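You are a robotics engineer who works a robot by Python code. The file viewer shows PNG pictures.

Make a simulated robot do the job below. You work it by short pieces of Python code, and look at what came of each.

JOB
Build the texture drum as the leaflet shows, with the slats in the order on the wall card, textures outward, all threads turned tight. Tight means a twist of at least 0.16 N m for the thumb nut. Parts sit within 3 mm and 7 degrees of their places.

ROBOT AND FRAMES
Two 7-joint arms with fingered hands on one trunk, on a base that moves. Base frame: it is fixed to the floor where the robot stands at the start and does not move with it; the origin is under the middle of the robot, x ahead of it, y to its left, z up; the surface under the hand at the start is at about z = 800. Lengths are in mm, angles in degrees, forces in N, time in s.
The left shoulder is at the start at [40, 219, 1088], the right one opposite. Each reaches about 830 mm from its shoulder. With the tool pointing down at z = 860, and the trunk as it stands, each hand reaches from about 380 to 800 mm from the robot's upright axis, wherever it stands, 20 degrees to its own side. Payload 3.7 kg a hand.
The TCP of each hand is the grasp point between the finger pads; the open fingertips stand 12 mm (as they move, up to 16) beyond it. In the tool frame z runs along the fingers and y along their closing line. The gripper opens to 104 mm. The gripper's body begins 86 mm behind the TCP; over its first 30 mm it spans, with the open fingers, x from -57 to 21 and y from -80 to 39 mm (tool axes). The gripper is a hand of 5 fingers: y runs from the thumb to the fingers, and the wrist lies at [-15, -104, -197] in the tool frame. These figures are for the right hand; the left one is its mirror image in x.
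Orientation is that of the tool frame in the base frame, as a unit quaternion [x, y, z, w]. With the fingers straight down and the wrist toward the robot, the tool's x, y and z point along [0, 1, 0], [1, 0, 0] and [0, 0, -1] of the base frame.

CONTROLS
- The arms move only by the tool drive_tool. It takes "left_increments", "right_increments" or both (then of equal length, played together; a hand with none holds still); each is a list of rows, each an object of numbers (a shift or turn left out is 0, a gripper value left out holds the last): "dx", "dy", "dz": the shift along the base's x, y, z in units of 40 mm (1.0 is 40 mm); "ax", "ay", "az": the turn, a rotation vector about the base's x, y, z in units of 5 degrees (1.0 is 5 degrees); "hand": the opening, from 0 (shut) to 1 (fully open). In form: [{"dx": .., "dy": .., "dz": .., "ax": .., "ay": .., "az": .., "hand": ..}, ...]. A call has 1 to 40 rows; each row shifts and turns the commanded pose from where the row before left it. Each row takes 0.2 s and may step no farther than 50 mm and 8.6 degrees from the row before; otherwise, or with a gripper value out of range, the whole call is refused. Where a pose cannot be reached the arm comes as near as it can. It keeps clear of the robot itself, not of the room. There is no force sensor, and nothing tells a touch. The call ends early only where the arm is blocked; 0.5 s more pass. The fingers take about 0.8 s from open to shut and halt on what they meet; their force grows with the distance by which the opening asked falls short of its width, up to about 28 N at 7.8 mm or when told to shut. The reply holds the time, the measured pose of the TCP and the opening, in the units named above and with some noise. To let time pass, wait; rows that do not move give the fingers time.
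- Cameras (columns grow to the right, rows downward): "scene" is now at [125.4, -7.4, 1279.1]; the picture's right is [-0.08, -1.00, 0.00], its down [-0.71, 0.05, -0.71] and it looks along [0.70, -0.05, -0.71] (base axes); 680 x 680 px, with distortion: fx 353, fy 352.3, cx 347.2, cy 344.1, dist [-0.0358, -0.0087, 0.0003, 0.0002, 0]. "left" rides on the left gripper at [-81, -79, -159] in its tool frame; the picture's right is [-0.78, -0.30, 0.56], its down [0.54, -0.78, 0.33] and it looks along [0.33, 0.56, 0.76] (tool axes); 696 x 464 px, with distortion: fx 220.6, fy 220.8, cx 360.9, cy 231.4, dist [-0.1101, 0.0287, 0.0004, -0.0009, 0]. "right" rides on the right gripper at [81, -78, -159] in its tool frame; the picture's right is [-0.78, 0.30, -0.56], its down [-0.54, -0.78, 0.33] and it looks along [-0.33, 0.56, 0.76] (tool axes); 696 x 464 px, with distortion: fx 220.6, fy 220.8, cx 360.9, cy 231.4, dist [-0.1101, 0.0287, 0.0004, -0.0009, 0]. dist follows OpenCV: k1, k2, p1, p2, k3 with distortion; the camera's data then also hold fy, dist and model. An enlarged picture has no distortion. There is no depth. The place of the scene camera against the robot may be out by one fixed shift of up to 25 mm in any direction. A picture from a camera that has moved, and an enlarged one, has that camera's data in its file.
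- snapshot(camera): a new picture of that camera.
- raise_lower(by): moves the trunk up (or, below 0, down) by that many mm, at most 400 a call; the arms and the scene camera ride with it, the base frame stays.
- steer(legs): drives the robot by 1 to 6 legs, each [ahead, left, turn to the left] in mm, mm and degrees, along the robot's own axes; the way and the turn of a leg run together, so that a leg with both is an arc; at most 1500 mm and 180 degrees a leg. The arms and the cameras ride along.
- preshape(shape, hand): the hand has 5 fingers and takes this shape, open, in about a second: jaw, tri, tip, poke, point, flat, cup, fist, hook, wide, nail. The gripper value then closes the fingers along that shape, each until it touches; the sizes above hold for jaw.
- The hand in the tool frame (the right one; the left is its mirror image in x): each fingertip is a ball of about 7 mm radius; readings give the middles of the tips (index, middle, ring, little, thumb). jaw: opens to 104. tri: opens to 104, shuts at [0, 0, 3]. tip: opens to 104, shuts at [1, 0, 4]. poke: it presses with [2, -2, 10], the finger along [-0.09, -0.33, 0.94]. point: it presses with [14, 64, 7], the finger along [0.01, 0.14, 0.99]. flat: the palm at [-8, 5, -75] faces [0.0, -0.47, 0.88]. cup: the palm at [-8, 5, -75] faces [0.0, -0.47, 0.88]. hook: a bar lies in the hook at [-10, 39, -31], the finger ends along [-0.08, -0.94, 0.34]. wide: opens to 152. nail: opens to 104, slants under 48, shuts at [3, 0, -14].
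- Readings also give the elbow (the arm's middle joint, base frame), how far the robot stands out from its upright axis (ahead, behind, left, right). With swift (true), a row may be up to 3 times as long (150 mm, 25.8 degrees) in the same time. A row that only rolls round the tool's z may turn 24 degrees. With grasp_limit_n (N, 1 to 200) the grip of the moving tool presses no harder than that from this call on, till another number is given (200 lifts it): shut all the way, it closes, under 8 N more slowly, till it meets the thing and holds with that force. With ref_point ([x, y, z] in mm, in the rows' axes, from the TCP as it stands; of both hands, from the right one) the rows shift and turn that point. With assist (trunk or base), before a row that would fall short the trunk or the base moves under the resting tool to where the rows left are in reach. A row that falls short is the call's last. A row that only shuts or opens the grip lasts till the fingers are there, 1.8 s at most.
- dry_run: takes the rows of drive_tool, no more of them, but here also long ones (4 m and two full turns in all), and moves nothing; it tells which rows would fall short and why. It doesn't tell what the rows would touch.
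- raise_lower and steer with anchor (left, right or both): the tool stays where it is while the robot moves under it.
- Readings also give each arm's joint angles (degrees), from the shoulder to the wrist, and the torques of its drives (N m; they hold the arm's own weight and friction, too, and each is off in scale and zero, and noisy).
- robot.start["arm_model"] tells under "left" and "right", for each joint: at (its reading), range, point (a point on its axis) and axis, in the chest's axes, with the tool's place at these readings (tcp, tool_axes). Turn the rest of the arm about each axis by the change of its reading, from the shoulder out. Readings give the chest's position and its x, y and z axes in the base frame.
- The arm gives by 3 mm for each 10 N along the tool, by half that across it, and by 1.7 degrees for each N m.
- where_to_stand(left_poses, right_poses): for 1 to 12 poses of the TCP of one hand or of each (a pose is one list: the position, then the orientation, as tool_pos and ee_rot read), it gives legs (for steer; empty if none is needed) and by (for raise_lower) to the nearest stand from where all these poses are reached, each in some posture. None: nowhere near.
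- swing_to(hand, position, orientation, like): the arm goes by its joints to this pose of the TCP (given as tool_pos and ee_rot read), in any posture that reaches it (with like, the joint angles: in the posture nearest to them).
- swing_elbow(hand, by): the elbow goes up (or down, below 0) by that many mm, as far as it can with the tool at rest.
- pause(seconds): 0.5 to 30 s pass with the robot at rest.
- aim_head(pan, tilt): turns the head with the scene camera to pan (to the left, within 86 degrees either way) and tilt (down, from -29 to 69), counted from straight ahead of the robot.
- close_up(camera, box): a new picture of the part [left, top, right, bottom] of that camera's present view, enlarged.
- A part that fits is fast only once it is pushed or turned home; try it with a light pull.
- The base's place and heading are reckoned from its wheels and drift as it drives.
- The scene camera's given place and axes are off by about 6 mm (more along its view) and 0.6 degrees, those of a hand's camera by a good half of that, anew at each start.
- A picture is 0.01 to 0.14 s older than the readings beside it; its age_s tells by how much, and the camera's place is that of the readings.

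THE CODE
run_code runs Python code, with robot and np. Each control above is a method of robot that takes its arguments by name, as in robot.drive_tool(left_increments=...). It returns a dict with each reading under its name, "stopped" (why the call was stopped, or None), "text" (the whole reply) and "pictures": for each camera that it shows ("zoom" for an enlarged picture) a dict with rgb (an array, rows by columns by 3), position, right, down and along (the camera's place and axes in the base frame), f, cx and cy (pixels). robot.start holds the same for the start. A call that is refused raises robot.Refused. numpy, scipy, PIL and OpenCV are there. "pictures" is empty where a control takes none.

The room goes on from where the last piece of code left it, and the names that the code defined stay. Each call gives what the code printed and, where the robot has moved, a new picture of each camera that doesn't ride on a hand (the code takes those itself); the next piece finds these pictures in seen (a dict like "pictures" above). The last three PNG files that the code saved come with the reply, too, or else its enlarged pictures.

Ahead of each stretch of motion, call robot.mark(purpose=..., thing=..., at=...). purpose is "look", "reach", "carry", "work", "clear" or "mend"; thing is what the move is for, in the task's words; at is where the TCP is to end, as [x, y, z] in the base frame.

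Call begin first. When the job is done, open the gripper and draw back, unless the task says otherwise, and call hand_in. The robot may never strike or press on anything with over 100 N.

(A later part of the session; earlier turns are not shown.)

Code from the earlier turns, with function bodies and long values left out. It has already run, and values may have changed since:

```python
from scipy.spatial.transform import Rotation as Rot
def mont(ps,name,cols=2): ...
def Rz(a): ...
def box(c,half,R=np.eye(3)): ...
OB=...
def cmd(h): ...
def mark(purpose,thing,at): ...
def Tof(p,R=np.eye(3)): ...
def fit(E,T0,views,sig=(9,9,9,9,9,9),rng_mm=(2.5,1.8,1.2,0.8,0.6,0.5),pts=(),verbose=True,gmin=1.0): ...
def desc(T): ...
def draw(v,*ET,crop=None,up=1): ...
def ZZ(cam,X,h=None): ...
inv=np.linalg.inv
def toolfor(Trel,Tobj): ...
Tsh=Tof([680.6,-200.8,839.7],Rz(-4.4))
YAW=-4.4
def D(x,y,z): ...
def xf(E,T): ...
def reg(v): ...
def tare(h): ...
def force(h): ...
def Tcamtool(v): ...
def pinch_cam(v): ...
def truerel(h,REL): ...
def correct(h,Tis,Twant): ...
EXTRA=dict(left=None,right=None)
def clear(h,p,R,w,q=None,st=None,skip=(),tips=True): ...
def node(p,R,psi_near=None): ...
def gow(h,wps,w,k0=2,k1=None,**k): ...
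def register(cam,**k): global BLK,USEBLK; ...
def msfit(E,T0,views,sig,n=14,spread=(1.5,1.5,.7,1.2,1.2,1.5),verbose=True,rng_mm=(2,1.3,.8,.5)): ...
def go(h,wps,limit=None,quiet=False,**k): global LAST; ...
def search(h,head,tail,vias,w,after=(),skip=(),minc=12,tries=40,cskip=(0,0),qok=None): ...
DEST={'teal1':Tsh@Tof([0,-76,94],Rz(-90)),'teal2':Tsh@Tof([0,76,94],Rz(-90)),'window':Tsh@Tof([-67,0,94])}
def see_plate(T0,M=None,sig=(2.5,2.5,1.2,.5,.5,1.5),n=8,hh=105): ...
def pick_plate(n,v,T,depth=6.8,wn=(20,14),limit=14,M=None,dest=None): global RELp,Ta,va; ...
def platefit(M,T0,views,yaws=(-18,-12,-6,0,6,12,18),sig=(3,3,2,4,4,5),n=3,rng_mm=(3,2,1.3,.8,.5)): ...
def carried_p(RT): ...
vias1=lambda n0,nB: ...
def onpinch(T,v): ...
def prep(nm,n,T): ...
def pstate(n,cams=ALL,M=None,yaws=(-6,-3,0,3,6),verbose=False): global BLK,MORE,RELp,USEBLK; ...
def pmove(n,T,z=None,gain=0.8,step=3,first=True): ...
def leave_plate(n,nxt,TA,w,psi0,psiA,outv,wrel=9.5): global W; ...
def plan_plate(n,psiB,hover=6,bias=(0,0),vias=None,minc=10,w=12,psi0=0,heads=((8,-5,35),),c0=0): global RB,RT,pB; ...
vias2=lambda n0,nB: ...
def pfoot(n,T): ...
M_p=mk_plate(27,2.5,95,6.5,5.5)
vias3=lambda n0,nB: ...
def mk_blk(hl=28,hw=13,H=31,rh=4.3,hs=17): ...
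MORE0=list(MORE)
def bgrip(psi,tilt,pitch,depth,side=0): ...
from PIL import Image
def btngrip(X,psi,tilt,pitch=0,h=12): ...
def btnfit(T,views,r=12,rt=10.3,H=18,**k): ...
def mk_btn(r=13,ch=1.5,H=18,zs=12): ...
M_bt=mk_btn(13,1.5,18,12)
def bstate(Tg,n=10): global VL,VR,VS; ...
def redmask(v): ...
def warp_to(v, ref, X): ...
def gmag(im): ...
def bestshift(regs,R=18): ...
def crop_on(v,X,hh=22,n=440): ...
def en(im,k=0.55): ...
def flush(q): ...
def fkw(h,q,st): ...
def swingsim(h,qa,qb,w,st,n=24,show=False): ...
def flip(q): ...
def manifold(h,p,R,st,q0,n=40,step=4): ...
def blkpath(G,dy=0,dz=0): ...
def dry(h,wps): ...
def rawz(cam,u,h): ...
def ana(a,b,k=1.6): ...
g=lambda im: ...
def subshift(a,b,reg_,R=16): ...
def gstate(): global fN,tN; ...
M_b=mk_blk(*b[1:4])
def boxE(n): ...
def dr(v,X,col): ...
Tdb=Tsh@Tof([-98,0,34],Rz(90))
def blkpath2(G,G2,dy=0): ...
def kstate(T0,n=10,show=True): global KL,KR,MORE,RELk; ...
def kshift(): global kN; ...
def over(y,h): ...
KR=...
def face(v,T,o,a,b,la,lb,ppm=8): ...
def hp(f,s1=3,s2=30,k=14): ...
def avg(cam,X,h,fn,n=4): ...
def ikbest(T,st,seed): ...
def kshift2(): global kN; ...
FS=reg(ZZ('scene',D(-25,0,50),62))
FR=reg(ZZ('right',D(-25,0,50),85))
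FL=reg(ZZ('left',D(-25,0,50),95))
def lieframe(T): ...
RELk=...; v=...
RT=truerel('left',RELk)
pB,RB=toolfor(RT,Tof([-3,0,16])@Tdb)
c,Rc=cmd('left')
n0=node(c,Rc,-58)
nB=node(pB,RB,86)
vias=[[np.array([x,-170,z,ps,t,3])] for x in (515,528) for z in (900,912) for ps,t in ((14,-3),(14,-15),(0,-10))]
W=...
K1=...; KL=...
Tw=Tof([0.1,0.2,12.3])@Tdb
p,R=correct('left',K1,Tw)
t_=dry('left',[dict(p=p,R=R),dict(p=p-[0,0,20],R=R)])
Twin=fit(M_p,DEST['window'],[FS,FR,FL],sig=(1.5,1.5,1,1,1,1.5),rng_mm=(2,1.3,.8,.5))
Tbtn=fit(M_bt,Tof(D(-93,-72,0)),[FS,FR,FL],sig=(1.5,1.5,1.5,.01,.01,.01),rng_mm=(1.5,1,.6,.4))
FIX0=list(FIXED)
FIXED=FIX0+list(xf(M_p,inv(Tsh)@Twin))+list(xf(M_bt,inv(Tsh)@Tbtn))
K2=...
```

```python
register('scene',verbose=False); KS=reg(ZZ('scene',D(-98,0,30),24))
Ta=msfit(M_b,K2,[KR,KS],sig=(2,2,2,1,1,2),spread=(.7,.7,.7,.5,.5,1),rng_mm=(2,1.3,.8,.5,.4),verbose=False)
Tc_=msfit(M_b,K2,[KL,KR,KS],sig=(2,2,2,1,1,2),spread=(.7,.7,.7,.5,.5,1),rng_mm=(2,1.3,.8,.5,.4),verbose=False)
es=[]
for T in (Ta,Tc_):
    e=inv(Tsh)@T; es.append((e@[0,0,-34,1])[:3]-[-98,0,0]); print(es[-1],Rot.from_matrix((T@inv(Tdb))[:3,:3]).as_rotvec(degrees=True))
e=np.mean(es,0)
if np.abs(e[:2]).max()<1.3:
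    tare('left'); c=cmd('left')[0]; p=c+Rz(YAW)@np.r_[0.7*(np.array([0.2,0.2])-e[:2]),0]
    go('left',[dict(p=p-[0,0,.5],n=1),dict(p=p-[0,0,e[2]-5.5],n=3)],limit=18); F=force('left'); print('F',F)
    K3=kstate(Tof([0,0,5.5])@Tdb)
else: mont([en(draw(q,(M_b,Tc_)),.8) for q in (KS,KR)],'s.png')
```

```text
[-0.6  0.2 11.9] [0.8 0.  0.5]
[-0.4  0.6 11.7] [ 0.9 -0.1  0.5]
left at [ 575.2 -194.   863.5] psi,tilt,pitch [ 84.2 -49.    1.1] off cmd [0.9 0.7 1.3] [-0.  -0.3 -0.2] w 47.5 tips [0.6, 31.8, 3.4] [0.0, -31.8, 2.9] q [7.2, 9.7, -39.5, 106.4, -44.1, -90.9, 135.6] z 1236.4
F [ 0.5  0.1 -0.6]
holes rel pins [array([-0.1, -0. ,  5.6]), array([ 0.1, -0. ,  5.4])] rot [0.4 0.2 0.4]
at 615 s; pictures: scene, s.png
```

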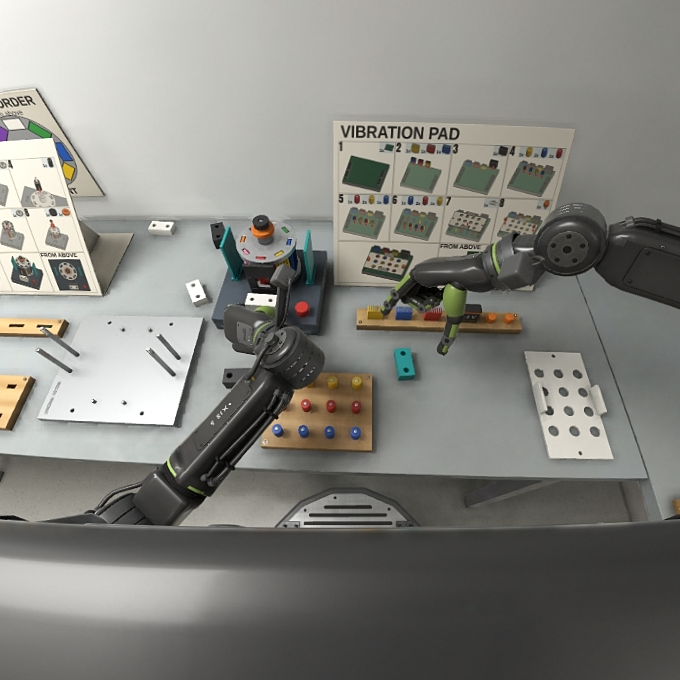

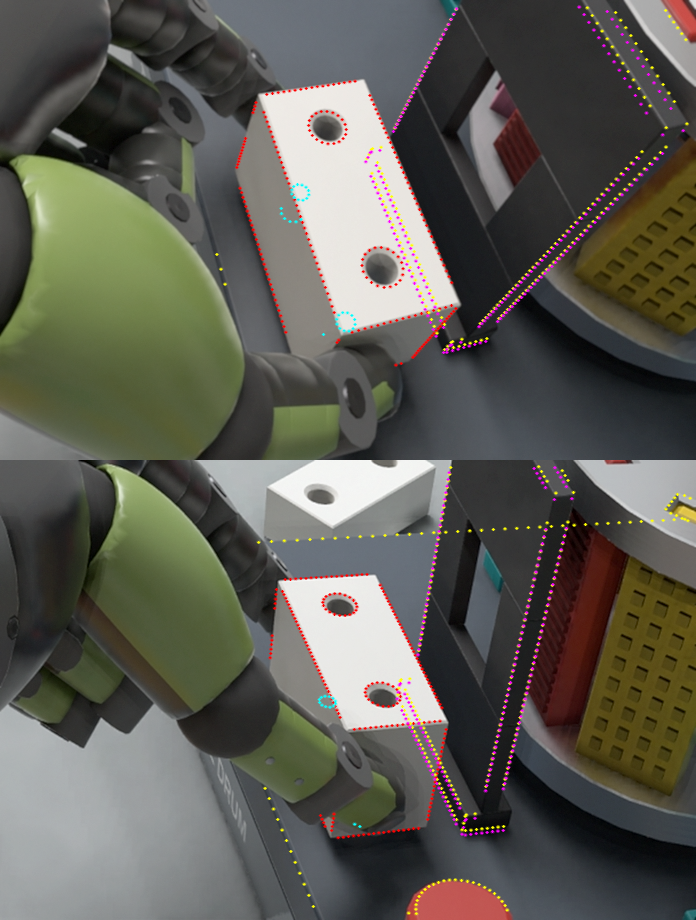

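```python
c=cmd('left')[0]
go('left',[dict(p=c-[0,0,9],n=4)],limit=18,quiet=True); print('F',force('left'))
K4=kstate(Tdb,show=False)
if K4[2,3]<Tdb[2,3]+1.5:
    mark('clear','white block',cmd('left')[0]+[-45,0,60])
    go('left',[dict(w=71,n=1)],limit=200); EXTRA['left']=None; OB['blk']=box(D(-98,0,17),(13,28,17),Rz(YAW))
K5=kstate(Tdb); print('pinch in drum',(inv(Tsh)@np.r_[pinch_cam(KL),1])[:3])
```

```text
F [1.9 0.7 4.6]
holes rel pins [array([-0.3,  0.2, -0.1]), array([0.3, 0.2, 0.2])] rot [-0.4 -0.4  1. ]
left at [ 574.4 -193.6  855.6] psi,tilt,pitch [ 84.3 -48.6   1.1] off cmd [0.1 1.1 2.4] [ 0.1  0.1 -0.1] w 72.6 tips [0.2, 43.3, 4.3] [-0.3, -44.0, 2.8] q [6.7, 9.7, -39.5, 105.2, -44.2, -90.0, 136.4] z 1235.9
holes rel pins [array([-0.3, -0.3,  0.2]), array([ 0.3, -0.3,  0.5])] rot [-0.5 -0.6  0.9]
pinch in drum [-102.3   -0.7   12.5]
at 617 s; pictures: scene, s.png
```

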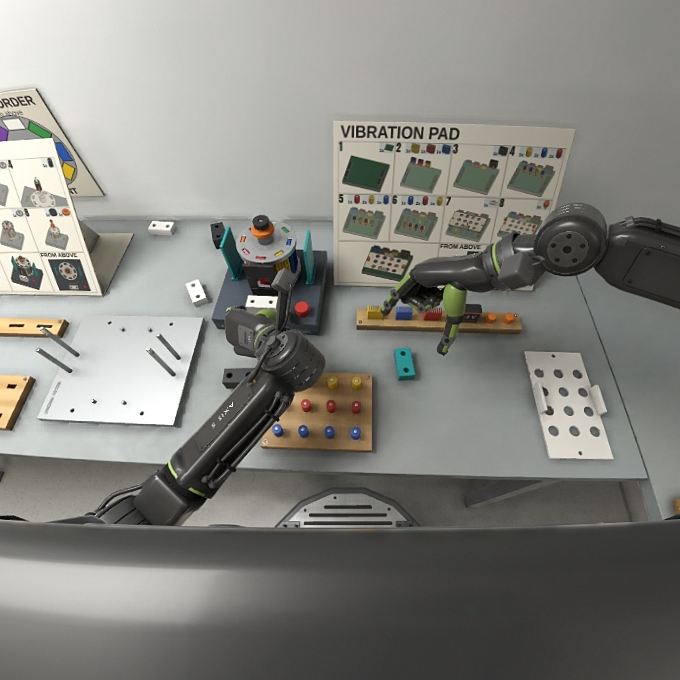

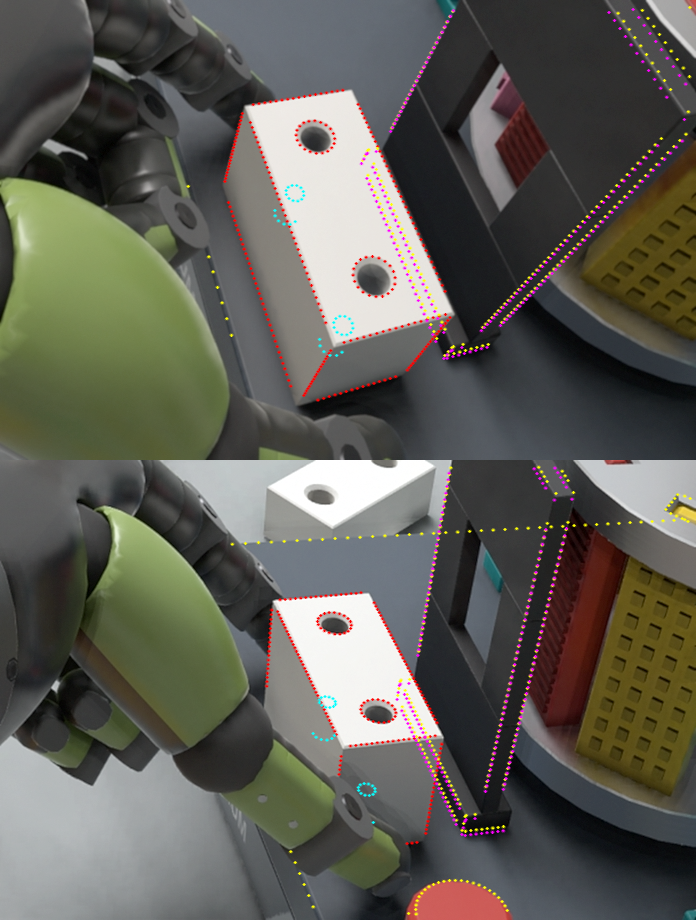

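```python
c,Rc=cmd('left')
go('left',[dict(p=c+Rz(YAW)@[-12,0,14],n=1),dict(p=c+Rz(YAW)@[-38,0,46],n=2)],limit=200)
K6=kstate(Tdb)
```

```text
left at [ 536.5 -191.9  902.3] psi,tilt,pitch [ 84.3 -48.6   1.1] off cmd [ 0.1 -0.1  3.1] [ 0.1  0.1 -0.1] w 72.4 tips [0.2, 43.3, 4.3] [-0.3, -44.0, 2.8] q [3.8, 11.2, -40.8, 118.5, -45.9, -98.2, 130.2] z 1235.8
holes rel pins [array([-0.4, -0.2,  0.3]), array([ 0.1, -0.2,  0.5])] rot [-0.4 -0.6  0.8]
at 619 s; pictures: scene, s.png
```

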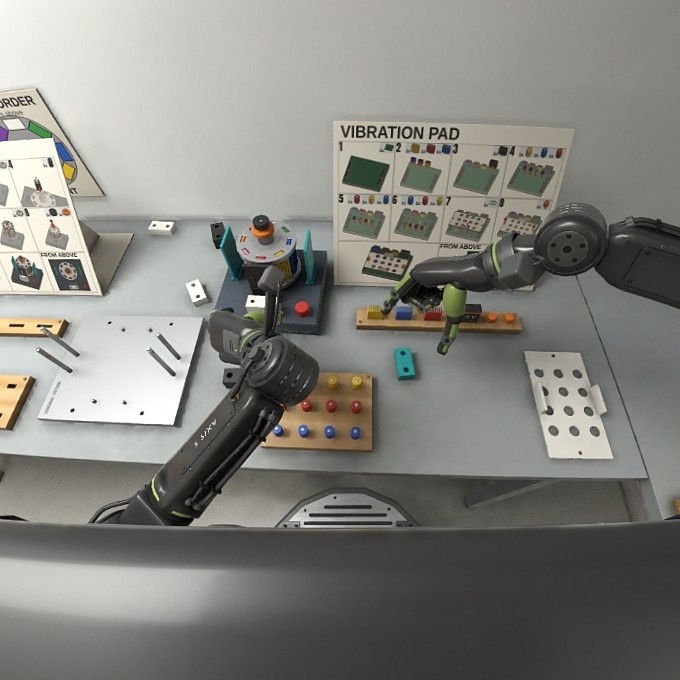

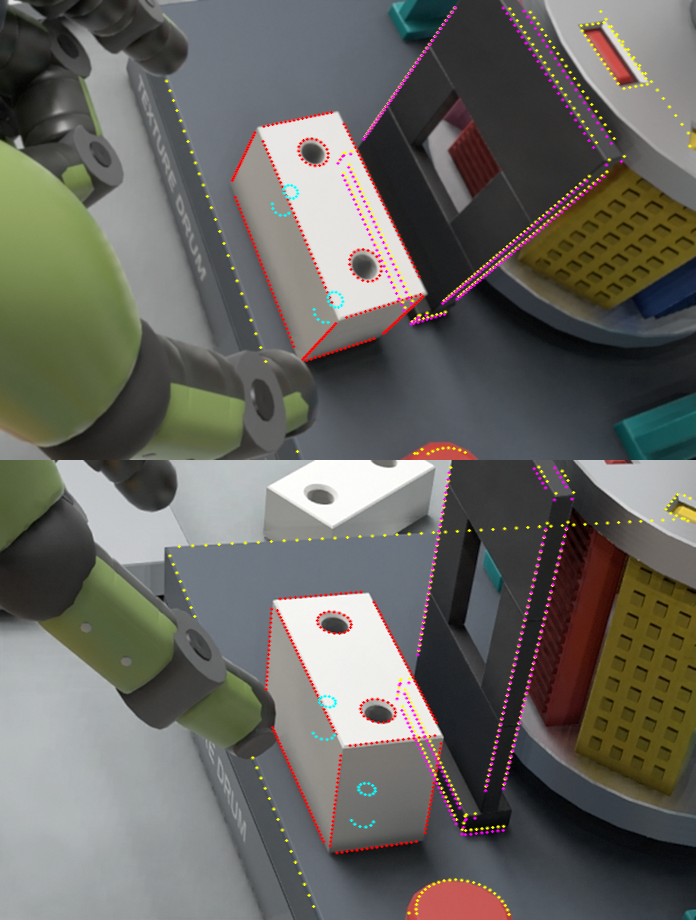

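```python
c,Rc=cmd('left'); n0=node(c,Rc,85); nE=np.array([475,-70,1020,25,-20,0.])
W=search('left',[n0,n0+[-14,4,35,-8,4,0]],[nE],[[]],100,minc=20,cskip=(1,0))
if W:
    mark('clear','white block',nE[:3]); gow('left',W,104,k0=1,k1=6,limit=200)
FIXED=FIX0; MORE=MORE0+[OB['blk']]
for cam in ('left','right','scene'): register(cam,verbose=False)
FS=reg(ZZ('scene',D(-25,0,50),62)); FR=reg(ZZ('right',D(-25,0,50),85)); FL=reg(ZZ('left',D(-25,0,50),95)); V3=[FS,FR,FL]
for n in ('teal1','teal2','window'):
    vs3=[reg(ZZ(cm,DEST[n][:3,3]-[0,0,45],h_)) for cm,h_ in (('scene',38),('right',55),('left',60))]
    prep(n,n,fit(M_p,DEST[n],vs3,sig=(1.5,1.5,1.5,1,1,1.5),rng_mm=(2,1.3,.8,.5),verbose=False))
vs3=[reg(ZZ(cm,D(-95,-30,15),h_)) for cm,h_ in (('scene',40),('right',45),('left',55))]
T=fit(M_b,Tdb,vs3,sig=(1.5,1.5,1.5,1,1,1.5),rng_mm=(2,1.3,.8,.5),verbose=False); print('block',T[:3,3]-Tdb[:3,3],Rot.from_matrix((T@inv(Tdb))[:3,:3]).as_rotvec(degrees=True))
T=fit(M_bt,Tof(D(-93,-72,0)),vs3,sig=(1.5,1.5,1.5,1,1,.01),rng_mm=(1.5,1,.6,.4),verbose=False); print('button',T[:3,3]-D(-93,-72,0))
Image.fromarray(FS['rgb']).save('s.png'); mont([en(FR['rgb'],.8),en(FL['rgb'],.8)],'s2.png')
```

```text
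no path 0 0 1 None
teal1 top [-0.2 -0.4  0.4] foot [ 0.1 -0.2  0.4] rot [ 0.1 -0.2 -0. ]
teal2 top [-0.1  0.2  0.1] foot [0.4 0.3 0.1] rot [ 0.  -0.3  0.1]
window top [0.3 0.2 0.3] foot [-0.2 -0.4  0.3] rot [-0.3  0.3 -0.1]
block [-0.7 -0.5  0.7] [-0.2 -0.6  0.9]
button [-0.3 -0.1  1.4]
at 619 s; pictures: s.png, s2.png
```

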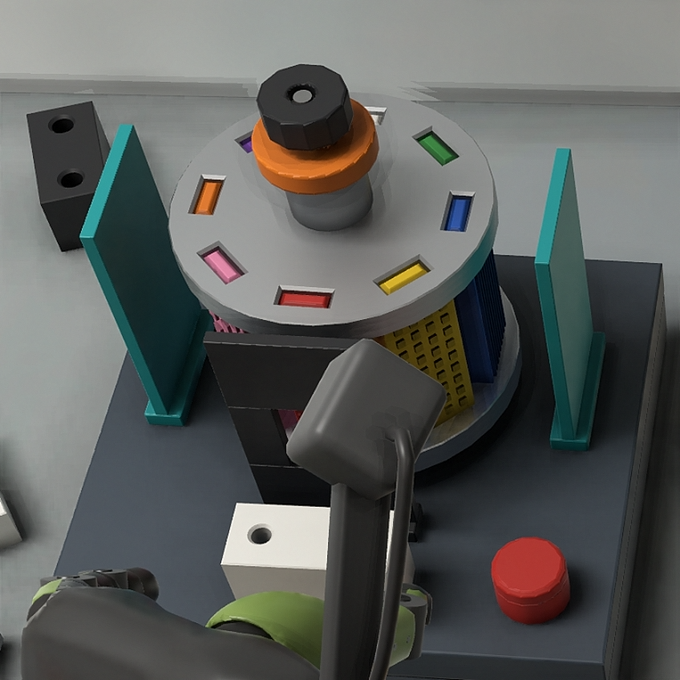

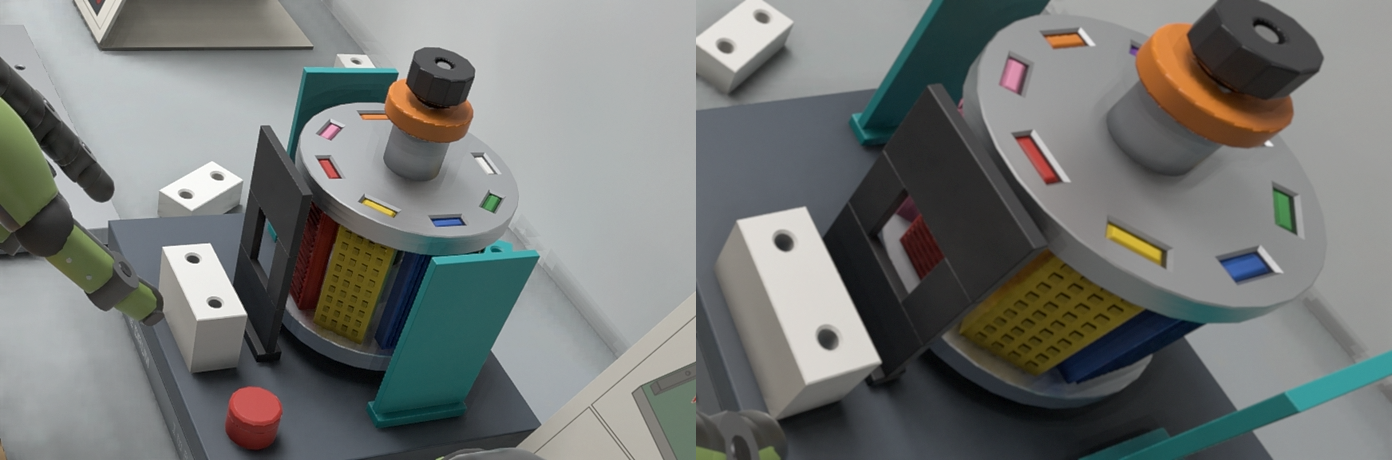

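```python
W=None
for nE in ([490,-70,1000,15,-10,0.],[500,-70,990,20,-15,0.],[500,-90,985,35,-25,0.]):
    nE=np.array(nE); W=search('left',[n0,n0+[-10,6,30,-12,8,0]],[nE],[[]],100,minc=20,cskip=(1,0))
    if W: break
if W:
    mark('clear','white block',nE[:3]); gow('left',W,104,k0=1,k1=6,limit=200)
for cam in ('left','right','scene'): register(cam,verbose=False)
FS=reg(ZZ('scene',D(-25,0,50),62)); Image.fromarray(FS['rgb']).save('s.png')
card=robot.close_up(camera='scene',box=[0,85,115,200])['pictures']['zoom']['rgb']; lf=robot.close_up(camera='scene',box=[0,215,110,305])['pictures']['zoom']['rgb']
mont([card,lf],'s2.png')
```

```text
path 11 rows via [] clear (59.9, 'blk', 0, 0) tried 1 q [ 11.  55.  -7. 138.  41. -92.  59.]
left at [ 490.5  -67.8 1002.1] psi,tilt,pitch [ 15.  -10.1   0.2] off cmd [0.5 2.2 2.1] [-0.2  0.1  0. ] w 95.5 tips [-0.2, 55.2, 2.8] [0.2, -59.2, 2.1] q [9.5, 56.0, -5.0, 138.2, 42.4, -91.0, 58.5] z 1235.3
at 625 s; pictures: scene, s.png, s2.png
```

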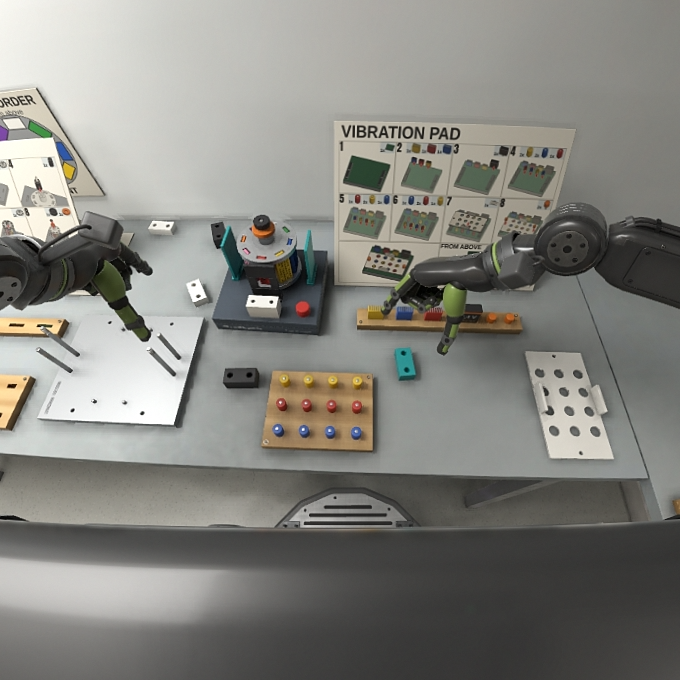

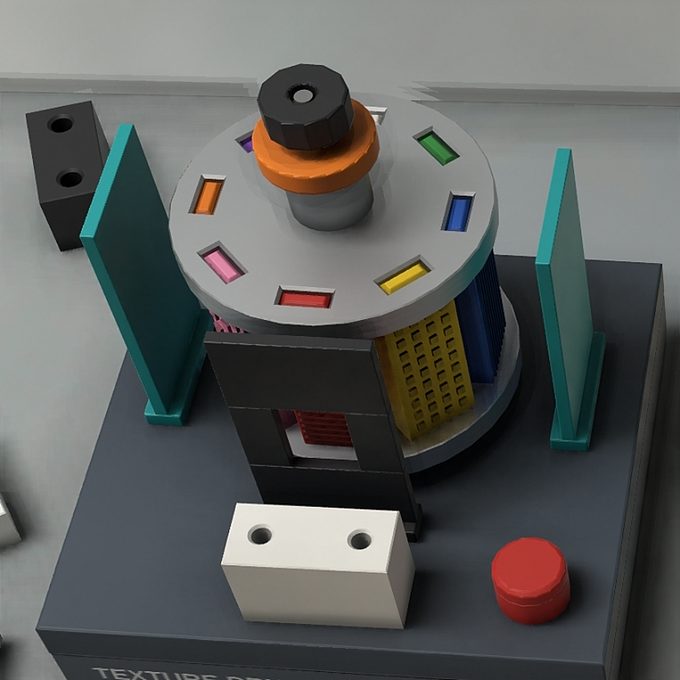

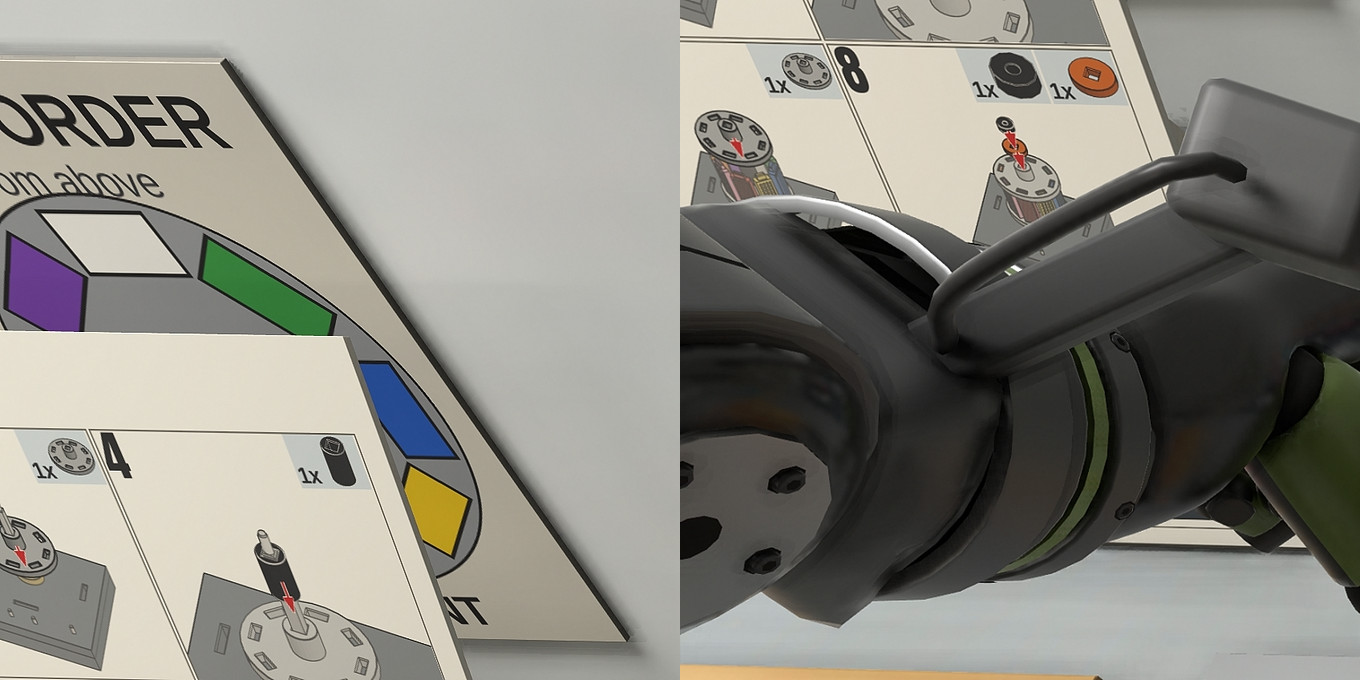

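Request:
hand_in()

```text
Handed in.
```

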